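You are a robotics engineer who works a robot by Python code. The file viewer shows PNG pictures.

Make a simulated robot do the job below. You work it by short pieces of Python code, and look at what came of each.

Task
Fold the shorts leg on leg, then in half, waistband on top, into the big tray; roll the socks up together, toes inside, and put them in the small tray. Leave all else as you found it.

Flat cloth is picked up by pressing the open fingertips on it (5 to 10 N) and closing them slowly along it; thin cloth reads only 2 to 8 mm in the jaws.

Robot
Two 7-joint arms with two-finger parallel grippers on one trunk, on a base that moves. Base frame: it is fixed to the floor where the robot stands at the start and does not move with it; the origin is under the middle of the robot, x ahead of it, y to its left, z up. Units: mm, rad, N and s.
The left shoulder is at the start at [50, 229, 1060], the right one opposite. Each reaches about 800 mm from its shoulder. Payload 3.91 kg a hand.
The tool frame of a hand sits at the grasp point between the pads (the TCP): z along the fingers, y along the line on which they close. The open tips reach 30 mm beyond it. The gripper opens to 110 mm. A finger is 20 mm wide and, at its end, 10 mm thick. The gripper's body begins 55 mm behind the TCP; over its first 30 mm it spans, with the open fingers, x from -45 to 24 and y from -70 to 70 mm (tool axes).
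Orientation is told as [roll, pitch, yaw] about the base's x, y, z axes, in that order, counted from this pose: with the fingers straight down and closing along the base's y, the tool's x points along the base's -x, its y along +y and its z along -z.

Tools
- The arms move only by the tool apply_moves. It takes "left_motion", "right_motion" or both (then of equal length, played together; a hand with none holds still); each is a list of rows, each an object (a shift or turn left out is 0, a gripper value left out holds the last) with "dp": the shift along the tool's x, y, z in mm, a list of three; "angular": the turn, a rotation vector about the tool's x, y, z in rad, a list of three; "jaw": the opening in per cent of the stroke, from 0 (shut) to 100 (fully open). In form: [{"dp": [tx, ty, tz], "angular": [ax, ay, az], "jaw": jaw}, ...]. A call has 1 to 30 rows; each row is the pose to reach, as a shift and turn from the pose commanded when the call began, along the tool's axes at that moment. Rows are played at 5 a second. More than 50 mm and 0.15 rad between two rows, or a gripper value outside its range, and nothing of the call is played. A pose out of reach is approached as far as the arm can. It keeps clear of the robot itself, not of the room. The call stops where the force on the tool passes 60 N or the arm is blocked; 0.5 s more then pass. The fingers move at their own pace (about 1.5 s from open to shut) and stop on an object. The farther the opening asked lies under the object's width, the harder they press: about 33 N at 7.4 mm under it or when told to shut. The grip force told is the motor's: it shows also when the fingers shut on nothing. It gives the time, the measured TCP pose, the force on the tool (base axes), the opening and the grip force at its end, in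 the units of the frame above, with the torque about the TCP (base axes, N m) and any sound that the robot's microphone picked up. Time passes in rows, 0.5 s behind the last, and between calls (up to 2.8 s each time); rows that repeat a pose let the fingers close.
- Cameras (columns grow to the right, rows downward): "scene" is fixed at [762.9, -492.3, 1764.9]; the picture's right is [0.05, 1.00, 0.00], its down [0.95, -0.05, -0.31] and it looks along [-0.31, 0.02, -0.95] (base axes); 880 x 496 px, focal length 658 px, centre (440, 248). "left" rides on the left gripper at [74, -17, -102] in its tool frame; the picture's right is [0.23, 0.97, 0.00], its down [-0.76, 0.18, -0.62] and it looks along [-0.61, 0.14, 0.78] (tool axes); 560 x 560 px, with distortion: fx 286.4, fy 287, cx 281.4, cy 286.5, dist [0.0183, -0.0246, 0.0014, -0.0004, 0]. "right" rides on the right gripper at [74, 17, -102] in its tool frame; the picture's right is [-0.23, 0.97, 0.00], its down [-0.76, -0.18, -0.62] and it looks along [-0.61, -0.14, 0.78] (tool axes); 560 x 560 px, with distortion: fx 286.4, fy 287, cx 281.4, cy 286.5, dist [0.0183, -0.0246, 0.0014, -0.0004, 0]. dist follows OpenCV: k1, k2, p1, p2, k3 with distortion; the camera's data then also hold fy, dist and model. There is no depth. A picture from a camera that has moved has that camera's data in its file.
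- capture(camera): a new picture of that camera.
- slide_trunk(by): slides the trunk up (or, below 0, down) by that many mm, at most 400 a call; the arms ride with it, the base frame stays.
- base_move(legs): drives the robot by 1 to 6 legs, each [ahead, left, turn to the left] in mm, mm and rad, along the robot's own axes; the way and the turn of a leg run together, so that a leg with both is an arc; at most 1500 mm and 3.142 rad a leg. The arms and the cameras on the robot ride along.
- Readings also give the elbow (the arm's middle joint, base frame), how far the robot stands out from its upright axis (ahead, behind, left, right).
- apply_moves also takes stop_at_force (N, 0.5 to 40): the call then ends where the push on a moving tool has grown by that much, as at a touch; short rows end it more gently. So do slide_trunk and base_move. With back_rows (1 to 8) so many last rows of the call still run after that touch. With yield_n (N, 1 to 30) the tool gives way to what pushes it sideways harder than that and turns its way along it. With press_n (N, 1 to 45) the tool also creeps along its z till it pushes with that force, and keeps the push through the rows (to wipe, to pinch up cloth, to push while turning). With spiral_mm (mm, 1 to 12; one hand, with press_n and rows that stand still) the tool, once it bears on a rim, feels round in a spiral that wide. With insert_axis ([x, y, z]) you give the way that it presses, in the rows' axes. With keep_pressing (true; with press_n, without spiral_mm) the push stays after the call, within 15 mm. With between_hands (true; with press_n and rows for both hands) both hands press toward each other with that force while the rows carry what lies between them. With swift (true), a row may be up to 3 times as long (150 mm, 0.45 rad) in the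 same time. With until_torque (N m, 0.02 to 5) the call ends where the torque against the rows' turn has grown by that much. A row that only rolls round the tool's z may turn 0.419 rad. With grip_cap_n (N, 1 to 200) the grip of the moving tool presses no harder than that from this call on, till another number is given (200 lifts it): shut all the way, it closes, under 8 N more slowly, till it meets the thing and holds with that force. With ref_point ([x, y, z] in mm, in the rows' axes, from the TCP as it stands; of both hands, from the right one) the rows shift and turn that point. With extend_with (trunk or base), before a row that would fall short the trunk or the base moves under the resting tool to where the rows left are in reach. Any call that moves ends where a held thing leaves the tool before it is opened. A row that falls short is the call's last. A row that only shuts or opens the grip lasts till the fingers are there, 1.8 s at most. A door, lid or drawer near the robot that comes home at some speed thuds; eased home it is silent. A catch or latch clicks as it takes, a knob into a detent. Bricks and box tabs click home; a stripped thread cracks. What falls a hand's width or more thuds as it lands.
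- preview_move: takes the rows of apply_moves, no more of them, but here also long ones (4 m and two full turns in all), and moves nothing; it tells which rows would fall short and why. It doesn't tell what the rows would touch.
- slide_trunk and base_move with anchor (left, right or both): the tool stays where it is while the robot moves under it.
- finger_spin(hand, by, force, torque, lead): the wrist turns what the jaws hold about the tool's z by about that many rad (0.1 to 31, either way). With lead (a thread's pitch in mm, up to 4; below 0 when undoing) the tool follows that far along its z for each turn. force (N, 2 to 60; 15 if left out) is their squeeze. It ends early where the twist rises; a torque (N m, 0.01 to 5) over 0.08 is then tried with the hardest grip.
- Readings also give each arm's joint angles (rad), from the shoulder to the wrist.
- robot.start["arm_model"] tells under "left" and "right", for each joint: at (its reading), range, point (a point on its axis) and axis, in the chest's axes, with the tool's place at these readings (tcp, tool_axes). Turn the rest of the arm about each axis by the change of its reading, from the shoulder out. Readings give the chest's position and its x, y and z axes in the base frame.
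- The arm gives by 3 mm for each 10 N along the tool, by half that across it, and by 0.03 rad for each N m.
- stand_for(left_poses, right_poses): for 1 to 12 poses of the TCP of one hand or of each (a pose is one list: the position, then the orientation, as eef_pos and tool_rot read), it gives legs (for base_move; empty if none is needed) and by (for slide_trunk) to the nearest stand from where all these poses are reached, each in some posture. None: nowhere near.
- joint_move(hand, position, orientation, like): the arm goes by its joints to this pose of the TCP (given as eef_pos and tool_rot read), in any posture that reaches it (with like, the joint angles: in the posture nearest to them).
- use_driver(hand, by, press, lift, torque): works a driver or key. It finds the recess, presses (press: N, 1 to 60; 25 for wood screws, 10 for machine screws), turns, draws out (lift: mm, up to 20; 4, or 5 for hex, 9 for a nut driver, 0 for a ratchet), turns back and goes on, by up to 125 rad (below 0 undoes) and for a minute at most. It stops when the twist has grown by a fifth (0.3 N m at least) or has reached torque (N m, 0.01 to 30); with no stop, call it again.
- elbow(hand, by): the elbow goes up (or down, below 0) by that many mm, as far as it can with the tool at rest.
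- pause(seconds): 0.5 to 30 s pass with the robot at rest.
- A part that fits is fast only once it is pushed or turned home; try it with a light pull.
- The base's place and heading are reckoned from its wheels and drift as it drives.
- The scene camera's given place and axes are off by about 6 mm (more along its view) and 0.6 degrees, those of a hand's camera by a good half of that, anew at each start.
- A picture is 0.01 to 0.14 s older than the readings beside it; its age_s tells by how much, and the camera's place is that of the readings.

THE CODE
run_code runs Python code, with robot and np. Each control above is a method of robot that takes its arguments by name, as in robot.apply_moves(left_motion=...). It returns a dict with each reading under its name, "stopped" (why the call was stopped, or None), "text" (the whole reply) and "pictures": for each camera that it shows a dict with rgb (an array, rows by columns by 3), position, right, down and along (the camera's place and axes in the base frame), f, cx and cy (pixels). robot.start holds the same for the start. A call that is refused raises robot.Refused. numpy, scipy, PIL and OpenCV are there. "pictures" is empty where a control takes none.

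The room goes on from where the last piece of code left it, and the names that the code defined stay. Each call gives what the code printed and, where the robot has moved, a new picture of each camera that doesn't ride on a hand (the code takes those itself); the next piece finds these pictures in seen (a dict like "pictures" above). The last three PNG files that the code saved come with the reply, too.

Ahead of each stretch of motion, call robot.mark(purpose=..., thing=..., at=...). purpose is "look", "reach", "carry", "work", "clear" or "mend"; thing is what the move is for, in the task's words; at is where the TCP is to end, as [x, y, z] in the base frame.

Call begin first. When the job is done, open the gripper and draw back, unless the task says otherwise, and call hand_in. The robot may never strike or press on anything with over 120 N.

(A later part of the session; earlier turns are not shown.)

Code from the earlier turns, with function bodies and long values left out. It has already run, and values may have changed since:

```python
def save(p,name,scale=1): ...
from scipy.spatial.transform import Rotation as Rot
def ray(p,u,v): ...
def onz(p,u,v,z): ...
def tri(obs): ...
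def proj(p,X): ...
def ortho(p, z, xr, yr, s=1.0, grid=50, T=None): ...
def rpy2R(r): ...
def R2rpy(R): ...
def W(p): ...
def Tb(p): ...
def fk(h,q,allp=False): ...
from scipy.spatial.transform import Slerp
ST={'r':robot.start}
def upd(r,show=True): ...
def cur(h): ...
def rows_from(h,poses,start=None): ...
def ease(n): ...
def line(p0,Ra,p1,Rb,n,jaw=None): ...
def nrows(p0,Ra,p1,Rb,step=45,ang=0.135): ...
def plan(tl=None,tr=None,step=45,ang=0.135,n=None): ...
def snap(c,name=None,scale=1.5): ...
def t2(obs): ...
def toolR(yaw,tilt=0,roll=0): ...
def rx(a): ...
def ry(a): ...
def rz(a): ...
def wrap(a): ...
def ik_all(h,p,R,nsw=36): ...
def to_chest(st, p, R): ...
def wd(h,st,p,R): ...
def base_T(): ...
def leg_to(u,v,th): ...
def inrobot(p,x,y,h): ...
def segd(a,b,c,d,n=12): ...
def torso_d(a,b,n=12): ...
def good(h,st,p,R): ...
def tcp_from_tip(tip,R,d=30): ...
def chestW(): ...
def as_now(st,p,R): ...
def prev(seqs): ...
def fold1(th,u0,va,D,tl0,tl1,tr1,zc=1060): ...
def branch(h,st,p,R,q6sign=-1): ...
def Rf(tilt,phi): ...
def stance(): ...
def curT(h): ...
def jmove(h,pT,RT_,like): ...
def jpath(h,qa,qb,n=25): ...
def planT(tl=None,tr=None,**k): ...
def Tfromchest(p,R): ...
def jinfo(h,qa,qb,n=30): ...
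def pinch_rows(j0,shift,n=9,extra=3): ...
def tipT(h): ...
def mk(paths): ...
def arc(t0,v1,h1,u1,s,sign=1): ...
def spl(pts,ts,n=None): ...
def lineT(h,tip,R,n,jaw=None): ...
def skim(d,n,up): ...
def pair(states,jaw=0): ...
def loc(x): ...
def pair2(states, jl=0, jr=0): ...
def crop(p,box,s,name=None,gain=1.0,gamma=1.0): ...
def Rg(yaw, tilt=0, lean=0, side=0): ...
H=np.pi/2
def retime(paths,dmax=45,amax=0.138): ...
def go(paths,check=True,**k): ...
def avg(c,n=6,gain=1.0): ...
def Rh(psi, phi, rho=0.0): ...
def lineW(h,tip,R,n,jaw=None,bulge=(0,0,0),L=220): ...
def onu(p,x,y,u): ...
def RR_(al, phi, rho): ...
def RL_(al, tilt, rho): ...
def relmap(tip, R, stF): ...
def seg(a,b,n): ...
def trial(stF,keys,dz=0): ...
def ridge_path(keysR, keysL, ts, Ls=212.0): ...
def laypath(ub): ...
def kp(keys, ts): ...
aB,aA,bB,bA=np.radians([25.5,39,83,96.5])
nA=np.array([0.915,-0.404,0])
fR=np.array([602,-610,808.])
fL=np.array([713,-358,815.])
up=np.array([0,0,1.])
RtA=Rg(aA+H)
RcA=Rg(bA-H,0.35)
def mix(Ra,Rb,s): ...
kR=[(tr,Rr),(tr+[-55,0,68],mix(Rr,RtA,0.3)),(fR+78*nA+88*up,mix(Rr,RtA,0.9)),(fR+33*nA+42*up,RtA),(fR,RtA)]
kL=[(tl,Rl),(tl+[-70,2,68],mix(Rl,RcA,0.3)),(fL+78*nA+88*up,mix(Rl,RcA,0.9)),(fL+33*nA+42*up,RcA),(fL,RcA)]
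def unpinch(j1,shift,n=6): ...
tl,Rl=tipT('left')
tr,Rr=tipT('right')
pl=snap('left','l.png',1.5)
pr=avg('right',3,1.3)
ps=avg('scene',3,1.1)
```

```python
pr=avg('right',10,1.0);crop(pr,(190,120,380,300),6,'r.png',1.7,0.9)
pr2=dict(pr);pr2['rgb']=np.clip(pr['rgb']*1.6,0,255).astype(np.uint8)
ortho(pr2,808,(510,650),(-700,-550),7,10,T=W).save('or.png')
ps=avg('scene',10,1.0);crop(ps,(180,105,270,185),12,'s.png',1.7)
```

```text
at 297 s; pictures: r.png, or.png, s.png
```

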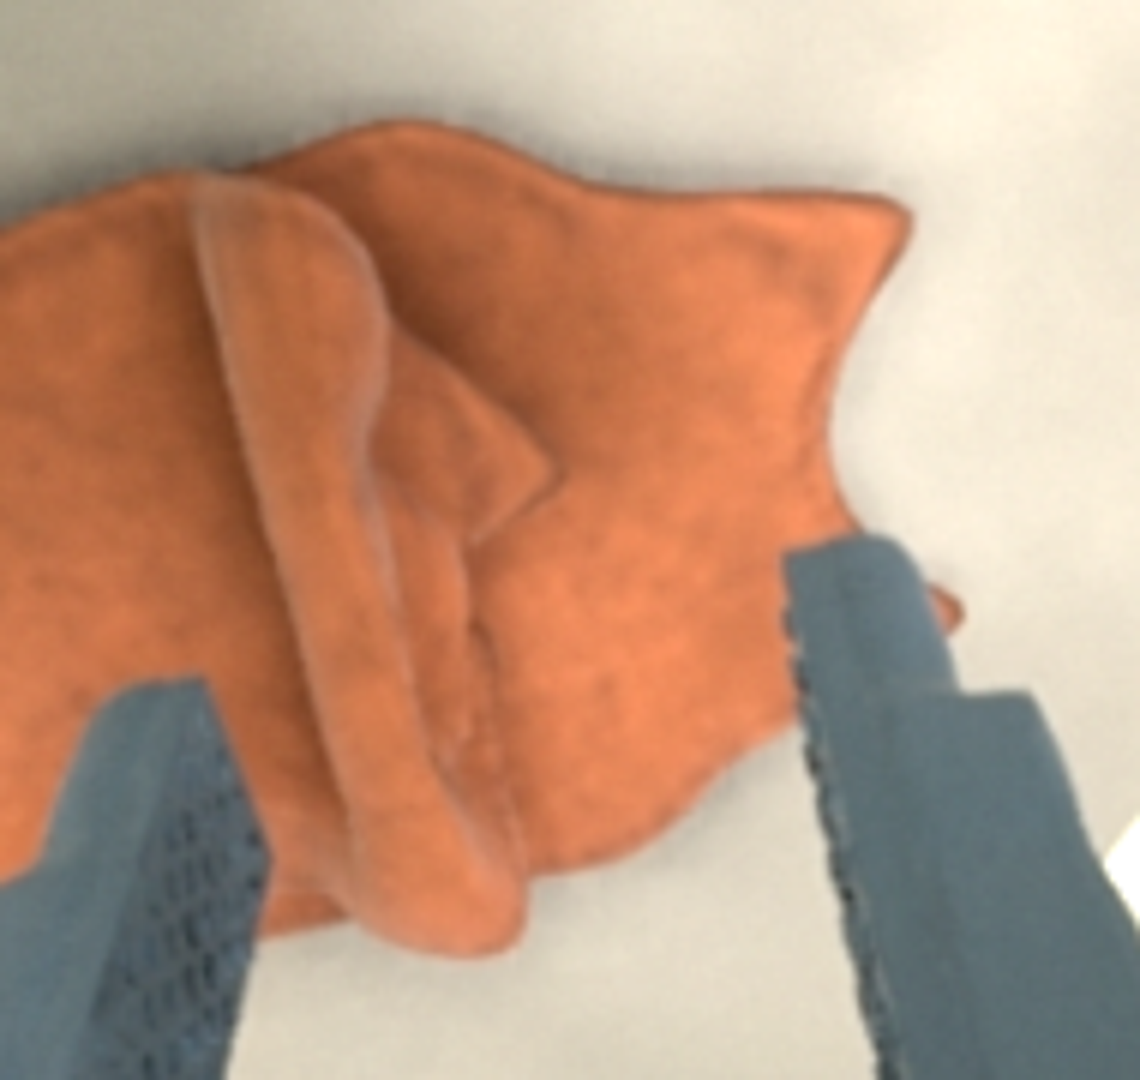

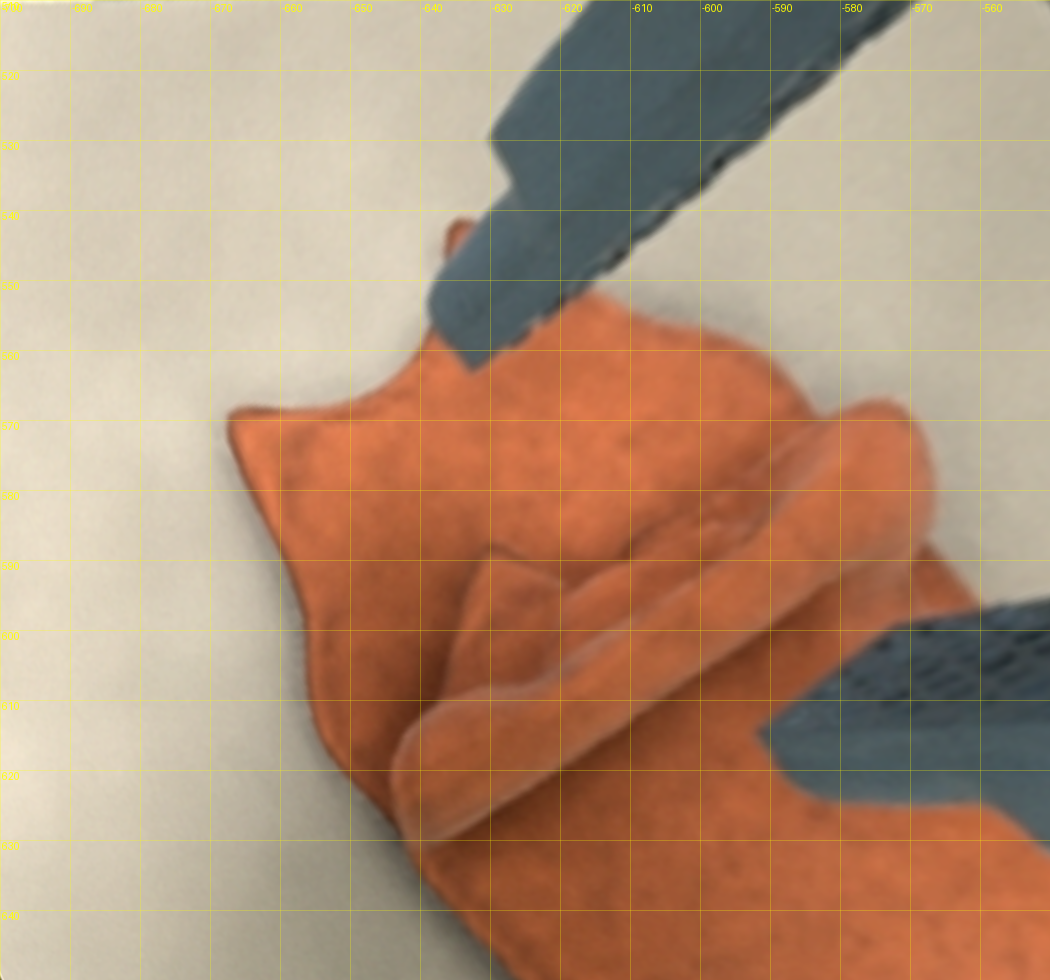

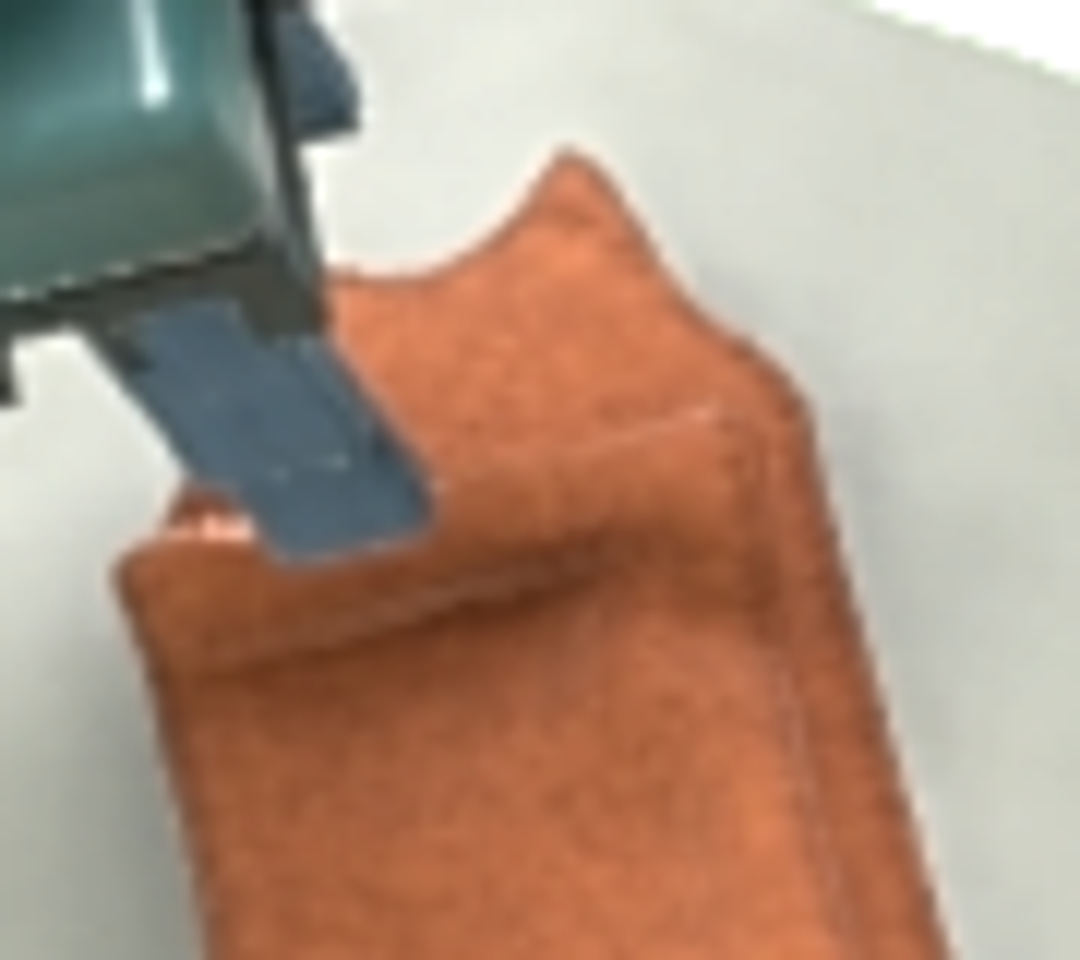

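```python
robot.mark(purpose='mend',thing='socks',at=W([607,-616,836]).tolist())
af=np.radians(35);d=np.array([np.cos(af),np.sin(af),0]);Rf=Rg(af+H)
c=np.array([608.,-615.5,0])
tr,Rr=tipT('right')
r=go({'right':kp([(tr,Rr,44),(c-2*d+[0,0,826],Rf,33),(c-1*d+[0,0,812],Rf,28),(c+[0,0,810],Rf,17)],[0,3,5,7])})
r=upd(robot.apply_moves(right_motion=[{'dp':[0,0,0],'jaw':17.0}]*3,press_n=5,keep_pressing=True),False)
print(tipT('right')[0].round(1),Tb(r['right_ft_force']).round(1),r['right_gripper_width'])
pr=avg('right',3,1.0);crop(pr,(170,100,430,330),4,'r.png',1.8,0.9)
```

```text
t 298.9 stopped None
  left T [ 699.5 -339.5  883.6] rpyT [-0.002 -0.342  0.11 ] F [-0.4 -0.2 -0.4] w 45.7 g 0.0 q [1.934, 0.71, -2.066, 2.217, 1.279, -1.211, 1.651] elbT [ 572.  -72. 1168.]
  right T [ 608.2 -615.4  840.1] rpyT [-2.000e-03 -2.000e-03  2.183e+00] F [-0.3 -0.3  0.9] w 19.0 g 0.2 q [1.203, 0.744, -1.415, 2.292, 1.302, -1.67, -0.656] elbT [ 576. -914. 1005.]
  chestT [ 293.4 -493.5 1089.1] base [63.2, -567.4, -0.411] out [430.0, 300.0, 490.0, 490.0]
[ 608.7 -615.5  807.1] [-0.3 -0.1  1.2] 19.0
at 300 s; pictures: scene, r.png
```

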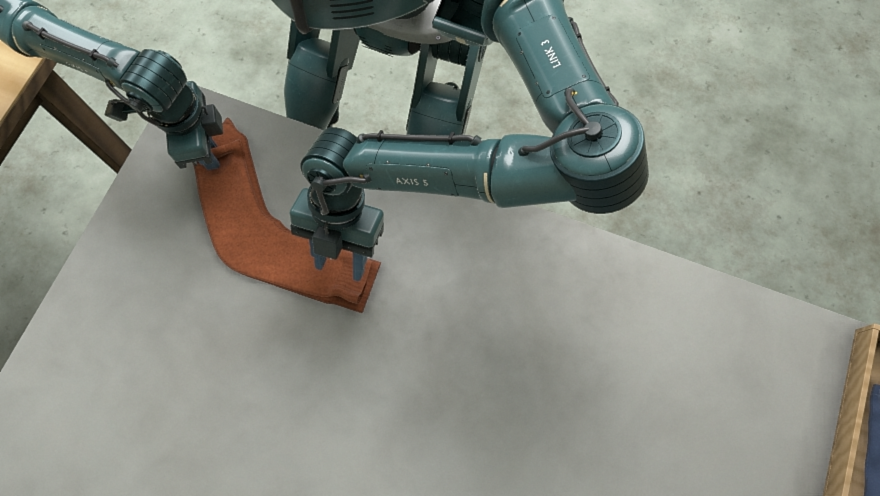

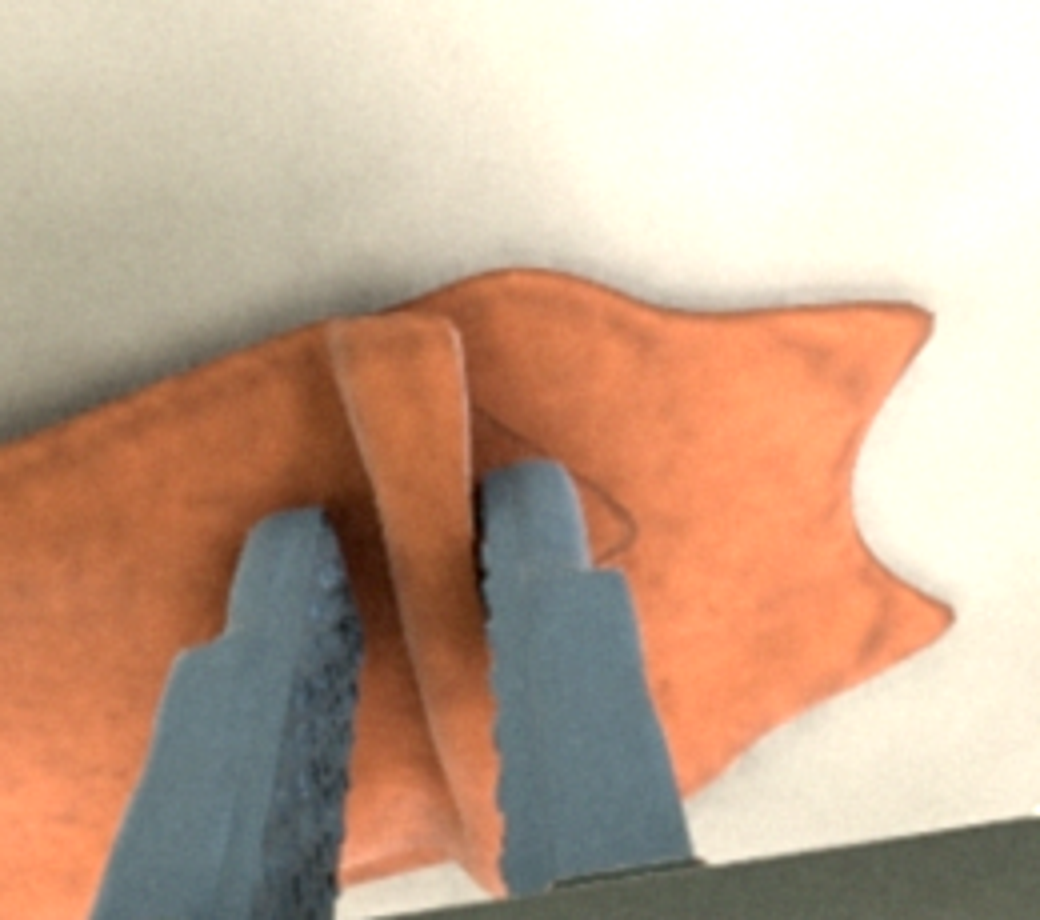

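```python
rows=[{'dp':[0,0,0],'jaw':17.0}]*3+[{'dp':[0,19*(i+1)/7,0],'jaw':float(17+35*(i+1)/7)} for i in range(7)]+[{'dp':[0,19,0],'jaw':52.0}]
r=upd(robot.apply_moves(right_motion=rows,press_n=6))
print(tipT('right')[0].round(1))
pr=avg('right',3,1.0);crop(pr,(150,100,450,330),4,'r.png',1.8,0.9)
```

```text
t 302.5 stopped None
  left T [ 699.6 -339.5  883.6] rpyT [-0.002 -0.342  0.11 ] F [-0.1 -0.2 -0.4] w 45.7 g 0.0 q [1.934, 0.71, -2.066, 2.217, 1.279, -1.211, 1.651] elbT [ 572.  -72. 1168.]
  right T [ 592.5 -626.5  837.1] rpyT [-0.005 -0.004  2.182] F [-0.1  0.3  1.3] w 56.8 g 0.2 q [1.18, 0.794, -1.422, 2.358, 1.283, -1.662, -0.641] elbT [ 564. -926. 1004.]
  chestT [ 293.4 -493.5 1089. ] base [63.2, -567.4, -0.411] out [430.0, 300.0, 490.0, 500.0]
[ 592.6 -626.3  807.1]
at 303 s; pictures: scene, r.png
```

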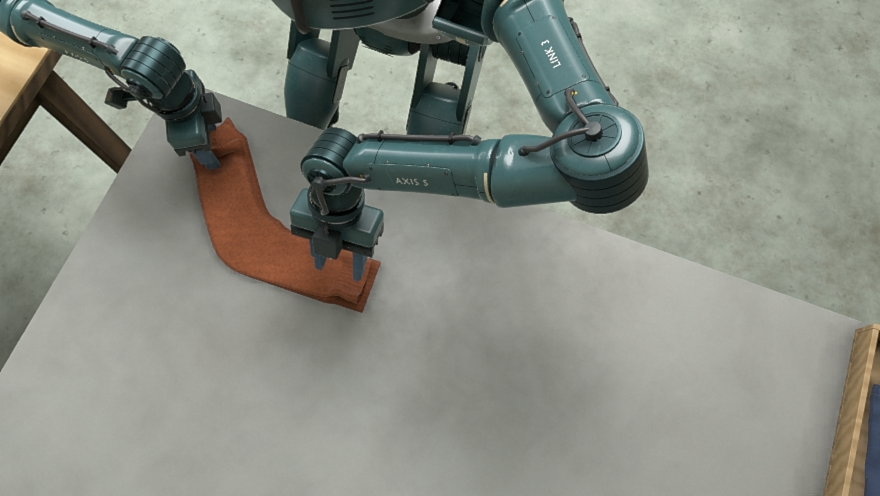

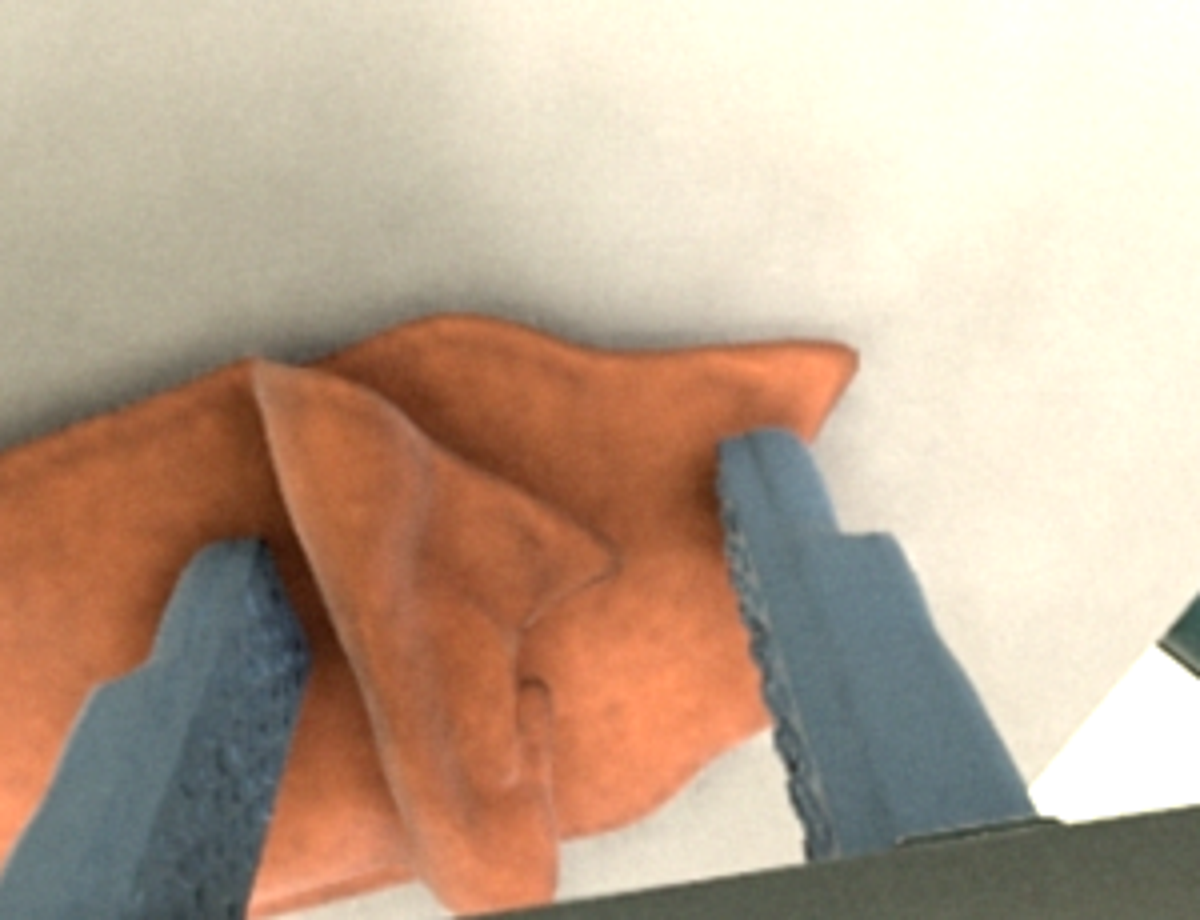

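```python
tr,Rr=tipT('right')
c2=np.array([607.5,-614.5,0])
r=go({'right':kp([(tr,Rr,52),((tr+c2)*[.5,.5,0]+[0,0,816],Rf,36),(c2+[0,0,812],Rf,20),(c2+[0,0,807],Rf,20)],[0,2,4,6])},check=False)
r=upd(robot.apply_moves(right_motion=[{'dp':[0,0,0]}]*5,press_n=6,keep_pressing=True),False)
print(tipT('right')[0].round(1),Tb(r['right_ft_force']).round(1),r['right_gripper_width'])
if r['right_ft_force'][2]>3:
    rows=[{'dp':[0,18*(i+1)/7,0],'jaw':float(20+33*(i+1)/7)} for i in range(7)]+[{'dp':[0,18,0]}]
    r=upd(robot.apply_moves(right_motion=rows,press_n=6))
    print(tipT('right')[0].round(1))
pr=avg('right',3,1.0);crop(pr,(150,100,450,330),4,'r.png',1.8,0.9)
```

```text
t 304.0 stopped None
  left T [ 699.5 -339.5  883.7] rpyT [-0.002 -0.342  0.11 ] F [-0.3  0.1 -0.6] w 45.7 g 0.1 q [1.934, 0.71, -2.066, 2.217, 1.279, -1.211, 1.651] elbT [ 572.  -72. 1168.]
  right T [ 607.9 -614.4  836.8] rpyT [0.006 0.003 2.182] F [-0.6 -0.2  1.5] w 21.9 g 0.0 q [1.196, 0.733, -1.421, 2.283, 1.293, -1.677, -0.653] elbT [ 577. -911. 1002.]
  chestT [ 293.3 -493.5 1089.1] base [63.2, -567.4, -0.411] out [430.0, 300.0, 490.0, 480.0]
[ 608.  -614.4  805.4] [-0.9 -0.6  5.8] 21.9
t 307.2 stopped None
  left T [ 699.5 -339.4  883.7] rpyT [-0.002 -0.342  0.11 ] F [-0.4  0.  -0.6] w 45.7 g 0.0 q [1.934, 0.71, -2.066, 2.217, 1.279, -1.211, 1.651] elbT [ 572.  -72. 1168.]
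  right T [ 593.9 -624.3  834.8] rpyT [-0.007  0.003  2.187] F [0.7 1.1 5.2] w 58.3 g 0.2 q [1.176, 0.784, -1.428, 2.351, 1.269, -1.663, -0.642] elbT [ 566. -924. 1002.]
  chestT [ 293.2 -493.3 1089.1] base [63.2, -567.4, -0.411] out [430.0, 300.0, 490.0, 500.0]
[ 594.1 -624.3  804.8]
at 307 s; pictures: scene, r.png
```

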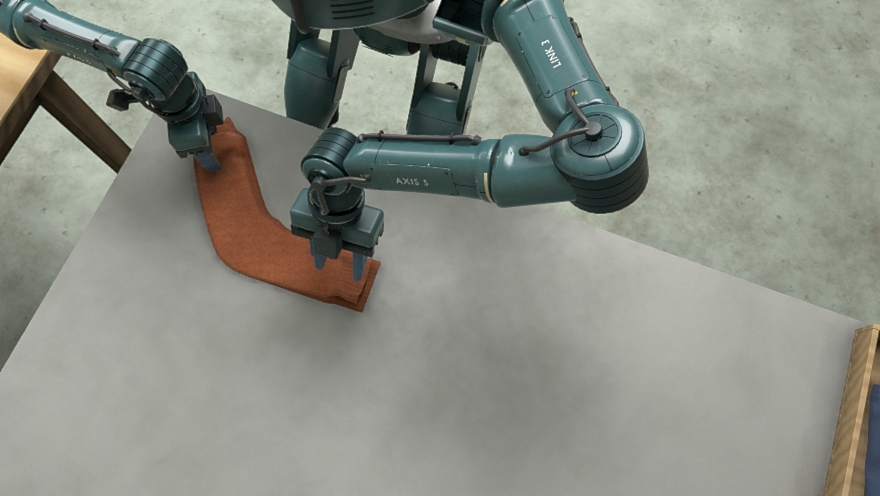

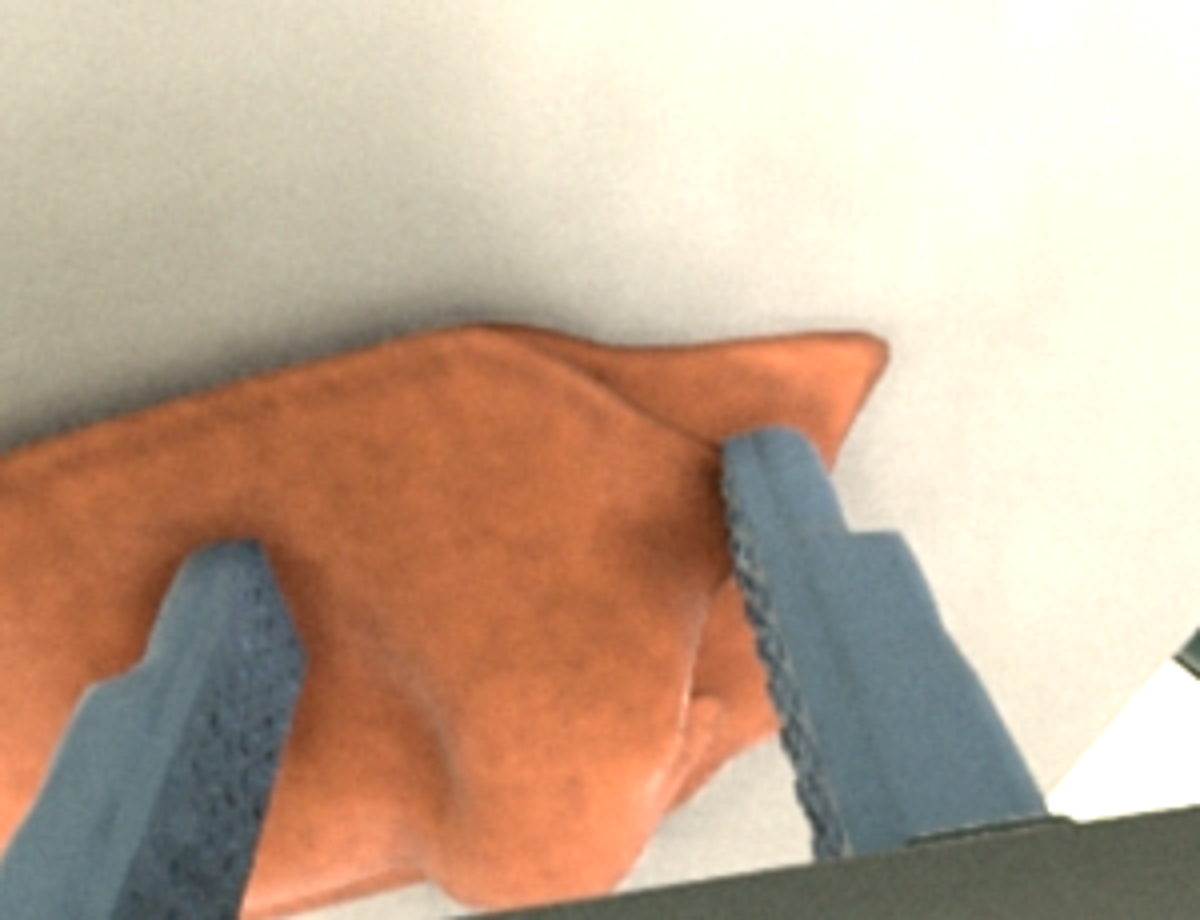

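```python
from scipy.optimize import least_squares
st=stance();print(st)
def fkT(h,q,st):
    p,R,pts=fk(h,q,True);Q=rz(st[2]);o=np.array([st[0],st[1],st[3]])
    return Q@p+o+30*(Q@R)[:,2],Q@R,[Q@x+o for x in pts]
print(fkT('right',ST['r']['right_joint angles'],st)[0].round(1),tipT('right')[0].round(1))
def aligned(tip,pitch,st,q0=(1.2,0.7,-1.2,2.0)):
    def f(x):
        t,R,_=fkT('right',list(x)+[0,0,0],st);return np.r_[t-tip,200*(R[2,2]+np.sin(pitch))]
    s=least_squares(f,q0);return s.x,s.cost
for tip in ([690,-500,990],[720,-500,990],[750,-500,990],[720,-460,990],[690,-460,990],[720,-500,950]):
    for pitch in (0.08,0.2):
        x,c=aligned(np.array(tip,float),pitch,st);t,R,pts=fkT('right',list(x)+[0,0,0],st)
        Ss=[round(S,2) for S in np.arange(-6.4,6.4,0.01) if abs(fkT('right',list(x)+[0,0,S],st)[1][2,1])<0.005]
        print(tip,pitch,x.round(2),round(c,3),'head',round(np.degrees(np.arctan2(R[1,2],R[0,2]))),'elbow',pts[3].round(),Ss)
```

```text
(np.float64(293.185054141524), np.float64(-493.34868402381653), np.float64(0.013250969557932868), np.float64(1089.1))
[ 593.1 -624.6  804.2] [ 594.1 -624.3  804.8]
[690, -500, 990] 0.08 [ 1.24  1.08 -1.53  2.3 ] 0.0 head 71 elbow [ 504. -984. 1037.] [np.float64(-4.99), np.float64(-1.85), np.float64(1.29), np.float64(4.43)]
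[690, -500, 990] 0.2 [ 1.65  1.06 -1.87  2.3 ] 0.0 head 73 elbow [ 519. -980. 1096.] [np.float64(-4.84), np.float64(-1.7), np.float64(1.44), np.float64(4.58)]
[720, -500, 990] 0.08 [ 1.26  1.04 -1.52  2.22] 0.0 head 69 elbow [ 516. -976. 1037.] [np.float64(-4.97), np.float64(-1.83), np.float64(1.31), np.float64(4.45)]
[720, -500, 990] 0.2 [ 1.64  1.02 -1.85  2.22] 0.0 head 70 elbow [ 529. -973. 1096.] [np.float64(-4.82), np.float64(-1.68), np.float64(1.46), np.float64(4.6)]
[750, -500, 990] 0.08 [ 1.28  0.99 -1.52  2.14] 0.0 head 67 elbow [ 528. -968. 1036.] [np.float64(-4.95), np.float64(-1.81), np.float64(1.33), np.float64(4.47)]
[750, -500, 990] 0.2 [ 1.63  0.97 -1.84  2.14] 0.0 head 68 elbow [ 540. -964. 1095.] [np.float64(-4.8), np.float64(-1.66), np.float64(1.48), np.float64(4.62)]
[720, -460, 990] 0.08 [ 1.32  0.9  -1.57  2.15] 0.0 head 73 elbow [ 550. -950. 1037.] [np.float64(-4.96), np.float64(-1.81), np.float64(1.33), np.float64(4.47)]
[720, -460, 990] 0.2 [ 1.62  0.88 -1.83  2.15] 0.0 head 74 elbow [ 562. -945. 1095.] [np.float64(-4.81), np.float64(-1.66), np.float64(1.48), np.float64(4.62)]
[690, -460, 990] 0.08 [ 1.31  0.94 -1.58  2.23] 0.0 head 76 elbow [ 542. -957. 1037.] [np.float64(-4.97), np.float64(-1.83), np.float64(1.31), np.float64(4.45)]
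[690, -460, 990] 0.2 [ 1.63  0.91 -1.84  2.23] 0.0 head 77 elbow [ 555. -951. 1096.] [np.float64(-4.82), np.float64(-1.68), np.float64(1.46), np.float64(4.6)]
[720, -500, 950] 0.08 [ 1.03  1.01 -1.41  2.19] 0.0 head 68 elbow [ 507. -972.  999.] [np.float64(-5.11), np.float64(-1.97), np.float64(1.17), np.float64(4.31)]
[720, -500, 950] 0.2 [ 1.42  1.01 -1.75  2.19] 0.0 head 70 elbow [ 528. -971. 1058.] [np.float64(-4.96), np.float64(-1.82), np.float64(1.32), np.float64(4.47)]
at 307 s; pictures: none, as the robot has not moved
```

```python
tl,Rl=tipT('left'); tr,Rr=tipT('right')
RLt=Rg(af-H,0.35)
for tip,R in (([578,-636,808],RLt),([578,-636,808],Rg(af-H,0.2)),([709,-516,1010],Rg(np.radians(69)-np.pi,0.35)),([709,-516,1010],Rg(np.radians(69)-np.pi,0.5))):
    b=branch('left',st,tcp_from_tip(np.array(tip,float),R),R);print(tip,[(round(x[0]),np.round(x[1],2).tolist()) for x in b[:1]])
Rw_=Rg(1.75,0.5)
paths={'right':kp([(tr,Rr,53),(tr+[8,-12,45],Rr,53),([680,-745,910],mix(Rr,Rw_,0.6),55),([740,-770,935],Rw_,55)],[0,3,8,14]),
       'left':kp([(tl,Rl,42),(tl+[-12,-25,12],mix(Rl,RLt,0.1),42),([635,-520,880],mix(Rl,RLt,0.6),40),([578,-636,838],RLt,38)],[0,3,8,14])}
print(robot.preview_move(**mk(retime(paths)))['text'])
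```

```text
[578, -636, 808] [(72, [1.24, -0.04, -1.6, 1.96, 0.96, -1.49, 1.0])]
[578, -636, 808] [(60, [1.26, -0.1, -1.57, 1.83, 1.12, -1.56, 0.94])]
[709, -516, 1010] [(116, [1.88, 0.36, -1.57, 1.6, 2.09, -1.4, -0.7])]
[709, -516, 1010] [(125, [1.77, 0.43, -1.47, 1.62, 2.09, -1.37, -0.74])]
every row is in reach
at 307 s; pictures: scene
```

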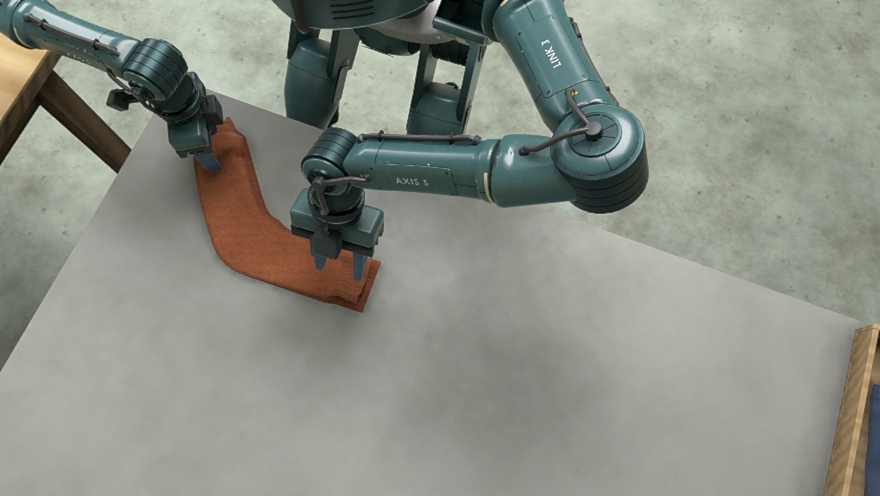

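```python
robot.mark(purpose='reach',thing='socks',at=W([572,-628,836]).tolist())
r=go(paths)
pl=avg('left',4,1.5);save(pl,'l.png',1.5)
ortho(pl,805,(510,660),(-700,-550),7,10,T=W).save('ol.png')
ps=avg('scene',4,1.0);crop(ps,(150,80,400,330),4,'s.png',1.6)
```

```text
t 310.5 stopped None
  left T [ 572.5 -627.6  865.8] rpyT [ 0.003 -0.354 -0.96 ] F [-0.2 -0.1 -0.5] w 42.8 g 0.2 q [1.812, -0.117, -1.864, 1.979, 1.312, -1.04, 1.229] elbT [ 639. -315. 1155.]
  right T [ 741.9 -784.   959.7] rpyT [ 0.012 -0.495  1.739] F [-1.  -0.1 -0.1] w 61.4 g 0.0 q [1.274, 1.133, -1.056, 1.658, 1.939, -1.656, -1.168] elbT [ 493. -993. 1054.]
  chestT [ 293.4 -493.4 1087.7] base [63.2, -567.4, -0.411] out [510.0, 300.0, 300.0, 570.0]
at 310 s; pictures: scene, l.png, ol.png, s.png
```

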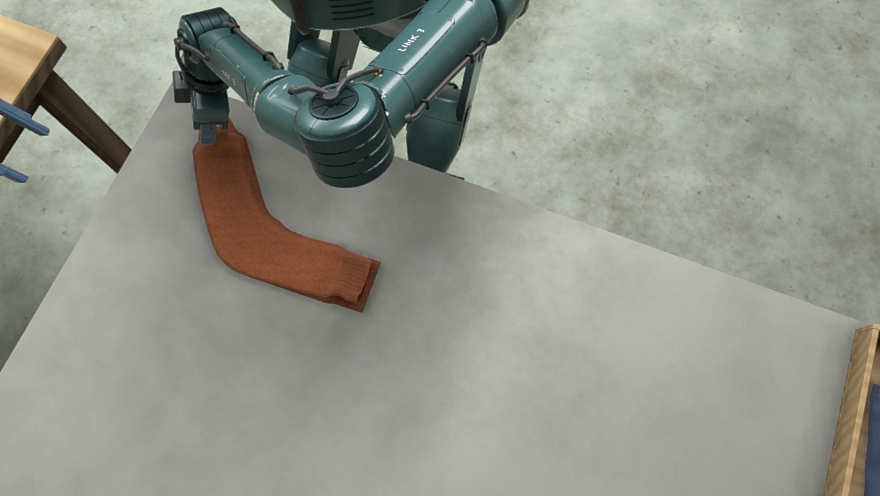

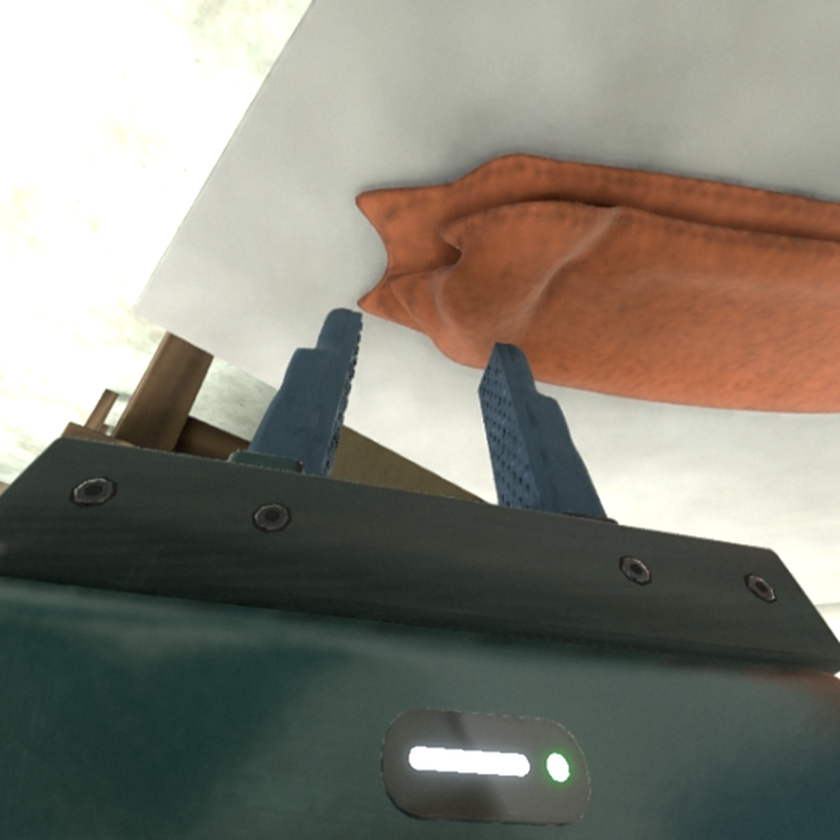

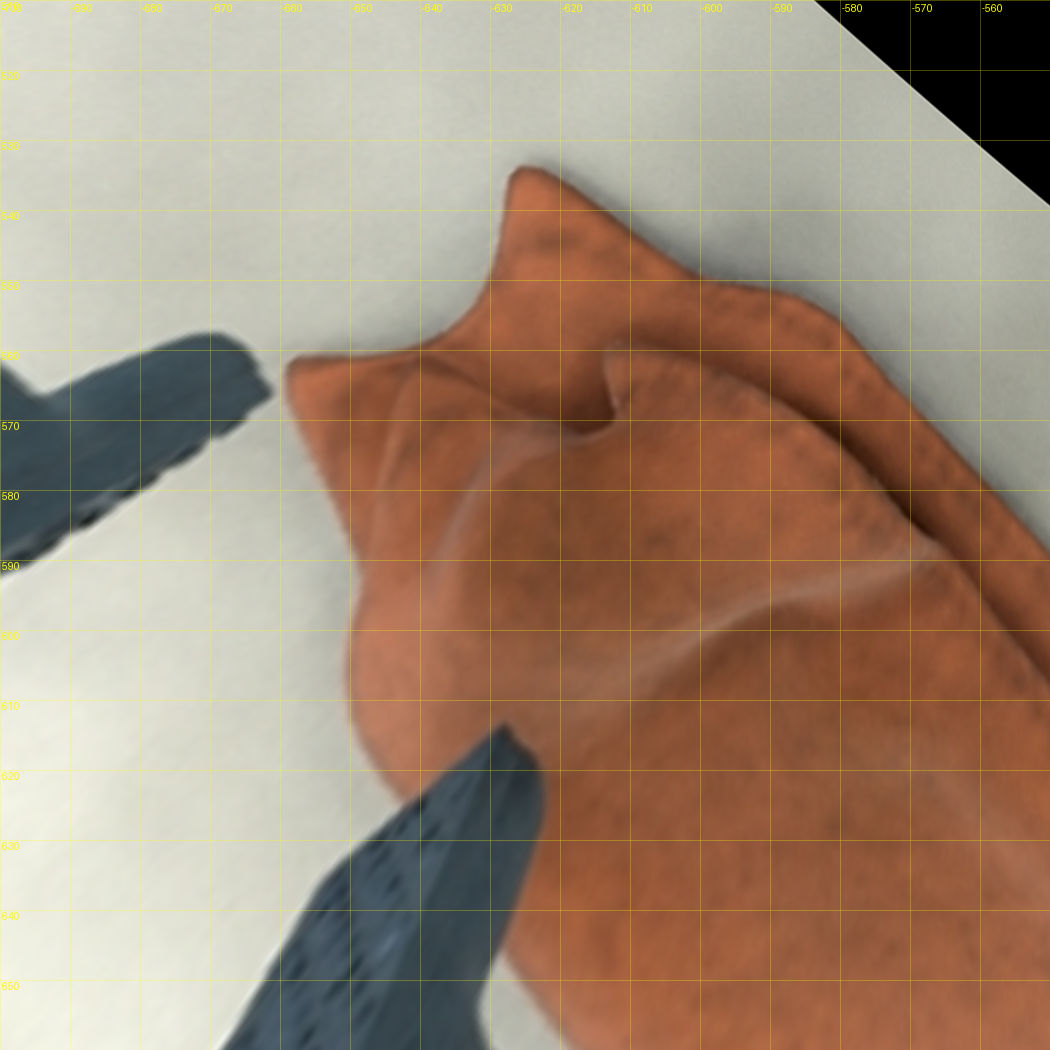

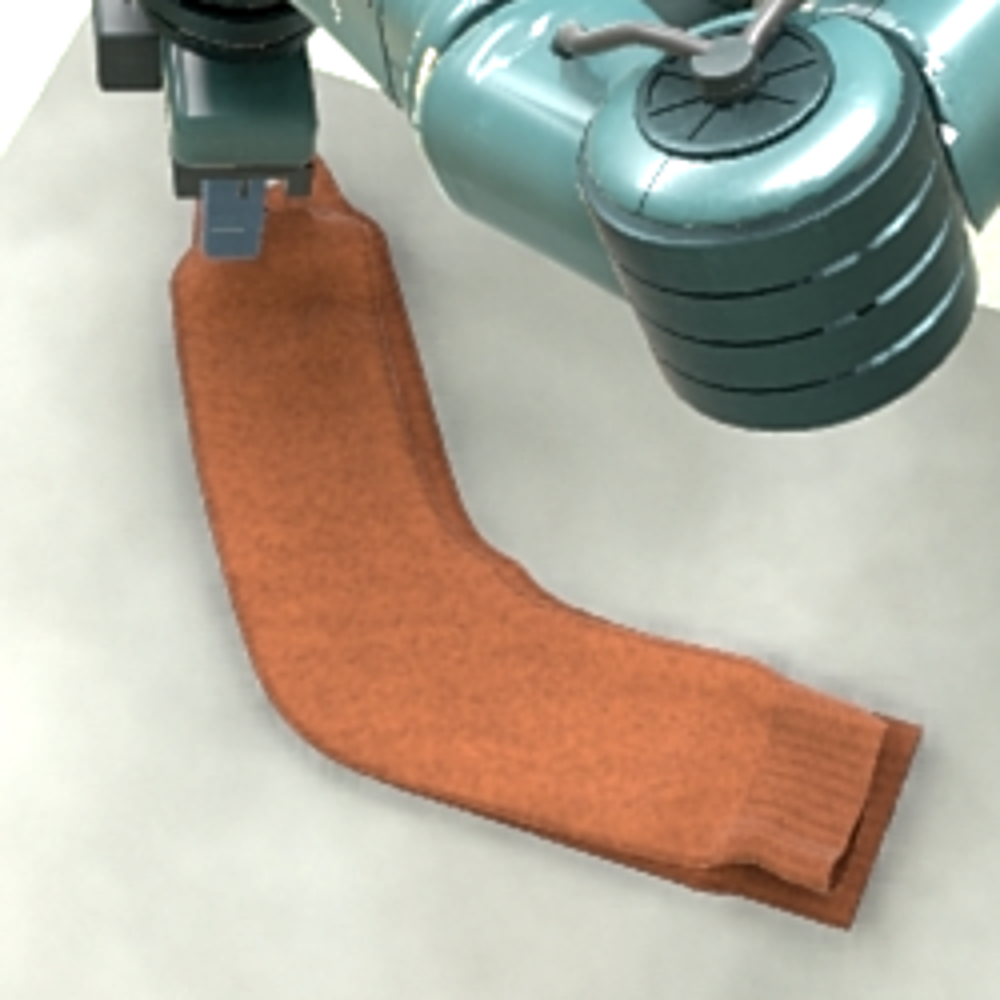

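```python
af=np.radians(37);RLp=rz(af)@ry(-0.05)@rz(-af)@Rg(af-H,0.35)
r=go({'left':lineT('left',[572,-628,813],RLp,4,41)},check=False)
r=upd(robot.apply_moves(left_motion=[{'dp':[0,0,0]}]*5,press_n=8,keep_pressing=True),False)
print(tipT('left')[0].round(1),Tb(r['left_ft_force']).round(1),r['left_gripper_width'])
pl=snap('left');crop(pl,(170,100,450,330),4,'l0.png',1.8,0.9)
if r['left_ft_force'][2]>4:
    robot.mark(purpose='work',thing='socks',at=W([582,-608,836]).tolist())
    sL=19*np.sign(RLp[:2,1]@[np.cos(af),np.sin(af)]);print(sL)
    r=upd(robot.apply_moves(left_motion=pinch_rows(41,sL,8,2),press_n=8))
    print(tipT('left')[0].round(1))
pl=avg('left',2);crop(pl,(170,100,450,330),4,'l.png',1.8,0.9)
```

```text
t 311.6 stopped None
  left T [ 564.1 -620.6  841.8] rpyT [ 0.051 -0.344 -0.944] F [-0.5 -0.2 -0.1] w 45.7 g 0.0 q [1.787, -0.162, -1.92, 1.995, 1.234, -1.073, 1.335] elbT [ 639. -328. 1146.]
  right T [ 742.1 -784.3  959.5] rpyT [ 0.012 -0.495  1.74 ] F [-1.1 -0.2  0. ] w 61.4 g 0.1 q [1.274, 1.133, -1.056, 1.658, 1.937, -1.656, -1.169] elbT [ 493. -993. 1054.]
  chestT [ 293.3 -493.4 1087.6] base [63.2, -567.4, -0.411] out [510.0, 300.0, 300.0, 570.0]
[ 573.5 -630.   807.7] [-0.8  2.   7.7] 45.7
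19.0
t 315.1 stopped None
  left T [ 581.1 -613.1  836.5] rpyT [ 0.051 -0.354 -0.946] F [-2.1 -1.9  8.6] w 7.3 g 8.0 q [1.775, -0.119, -1.944, 1.986, 1.211, -1.045, 1.297] elbT [ 641. -315. 1142.]
  right T [ 741.7 -784.2  959.8] rpyT [ 0.012 -0.494  1.74 ] F [-1.1 -0.2 -0.2] w 61.4 g 0.0 q [1.274, 1.133, -1.056, 1.658, 1.937, -1.655, -1.169] elbT [ 493. -993. 1054.]
  chestT [ 292.9 -493.4 1087.7] base [63.2, -567.4, -0.411] out [510.0, 300.0, 300.0, 570.0]
[ 588.4 -620.7  808.4]
at 315 s; pictures: scene, l0.png, l.png
```

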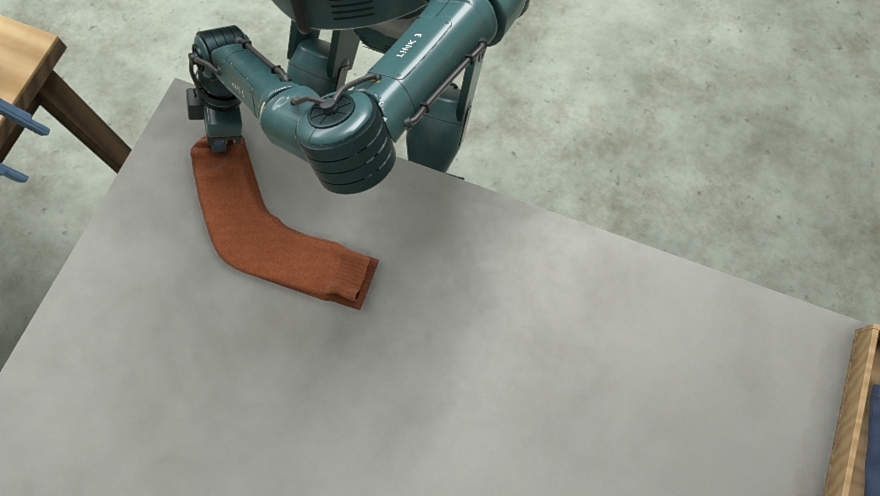

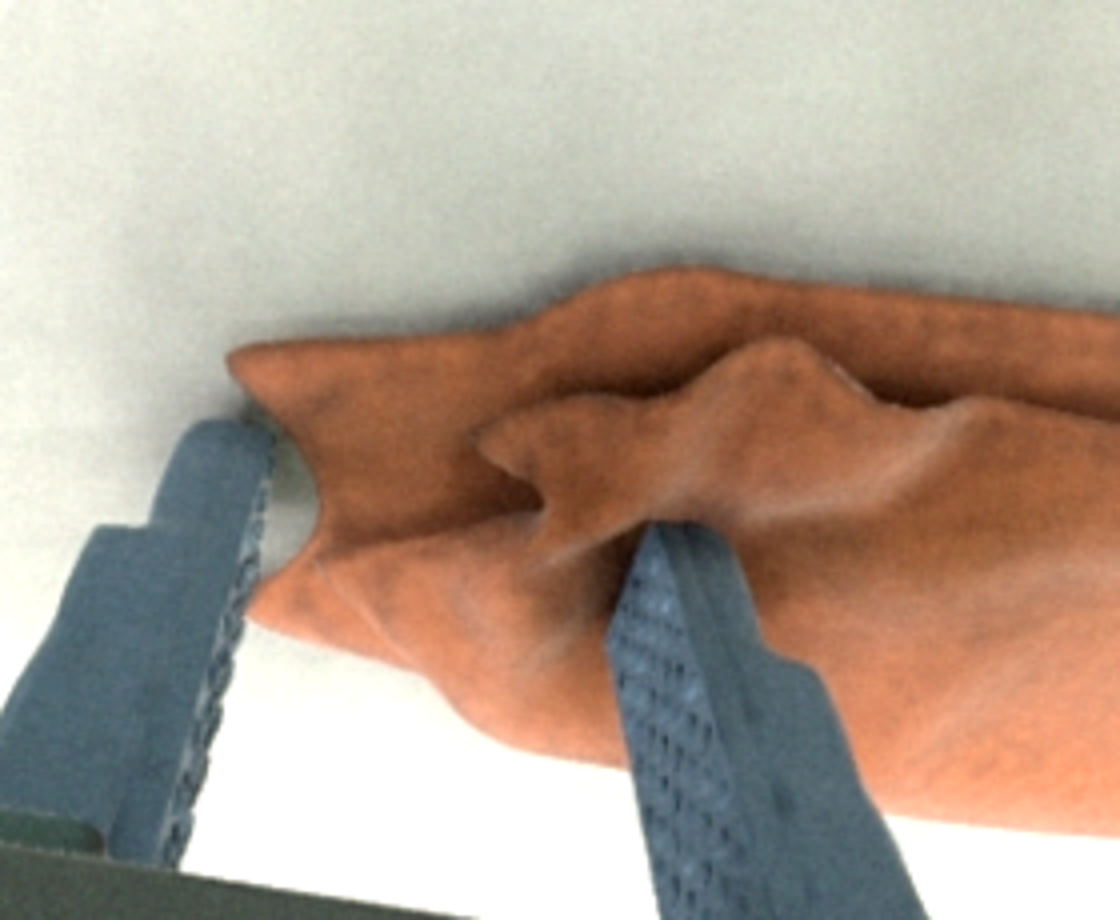

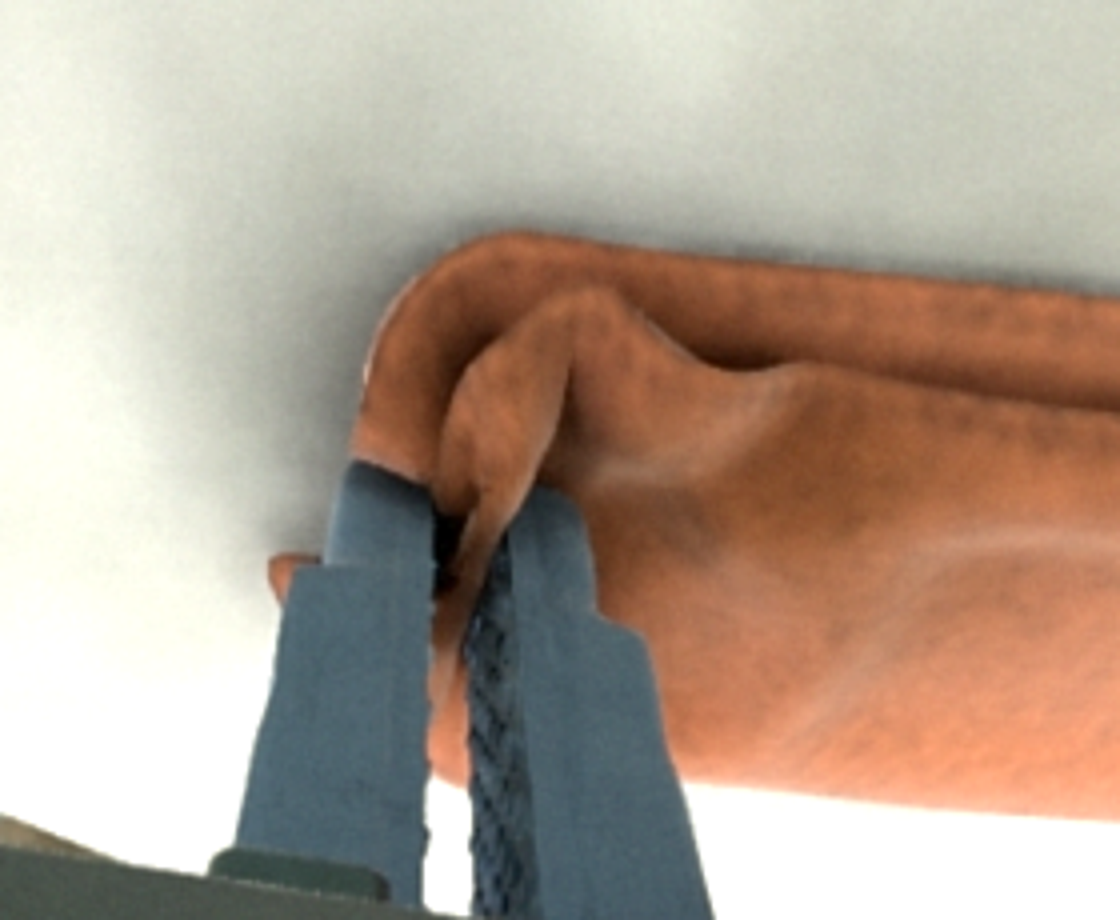

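```python
robot.mark(purpose='work',thing='socks',at=W([713,-505,1038]).tolist())
tl,Rl=tipT('left')
RLc=Rg(np.radians(69)-np.pi,0.35)
r=go({'left':kp([(tl,Rl,0),([606,-604,880],mix(Rl,RLc,0.15),0),([660,-556,965],mix(Rl,RLc,0.6),0),([709.5,-514,1010],RLc,0)],[0,4,8,13])})
pl=snap('left','l.png',1.5);pr=snap('right','r.png',1.5)
ps=snap('scene');crop(ps,(100,50,400,350),3,'s.png',1.5)
```

```text
t 318.3 stopped None
  left T [ 714.6 -504.5 1035.4] rpyT [-0.005 -0.346 -1.93 ] F [ 0.1 -0.6 -0.2] w 7.0 g 5.8 q [1.834, 0.36, -1.515, 1.597, 2.046, -1.443, -0.681] elbT [ 626. -170. 1168.]
  right T [ 742.  -784.2  959.6] rpyT [ 0.012 -0.495  1.74 ] F [-0.8  0.1  0.3] w 61.4 g 0.0 q [1.271, 1.133, -1.058, 1.658, 1.936, -1.653, -1.171] elbT [ 493. -993. 1055.]
  chestT [ 293.3 -493.3 1089.1] base [63.2, -567.4, -0.411] out [510.0, 300.0, 380.0, 570.0]
at 318 s; pictures: scene, l.png, r.png, s.png
```

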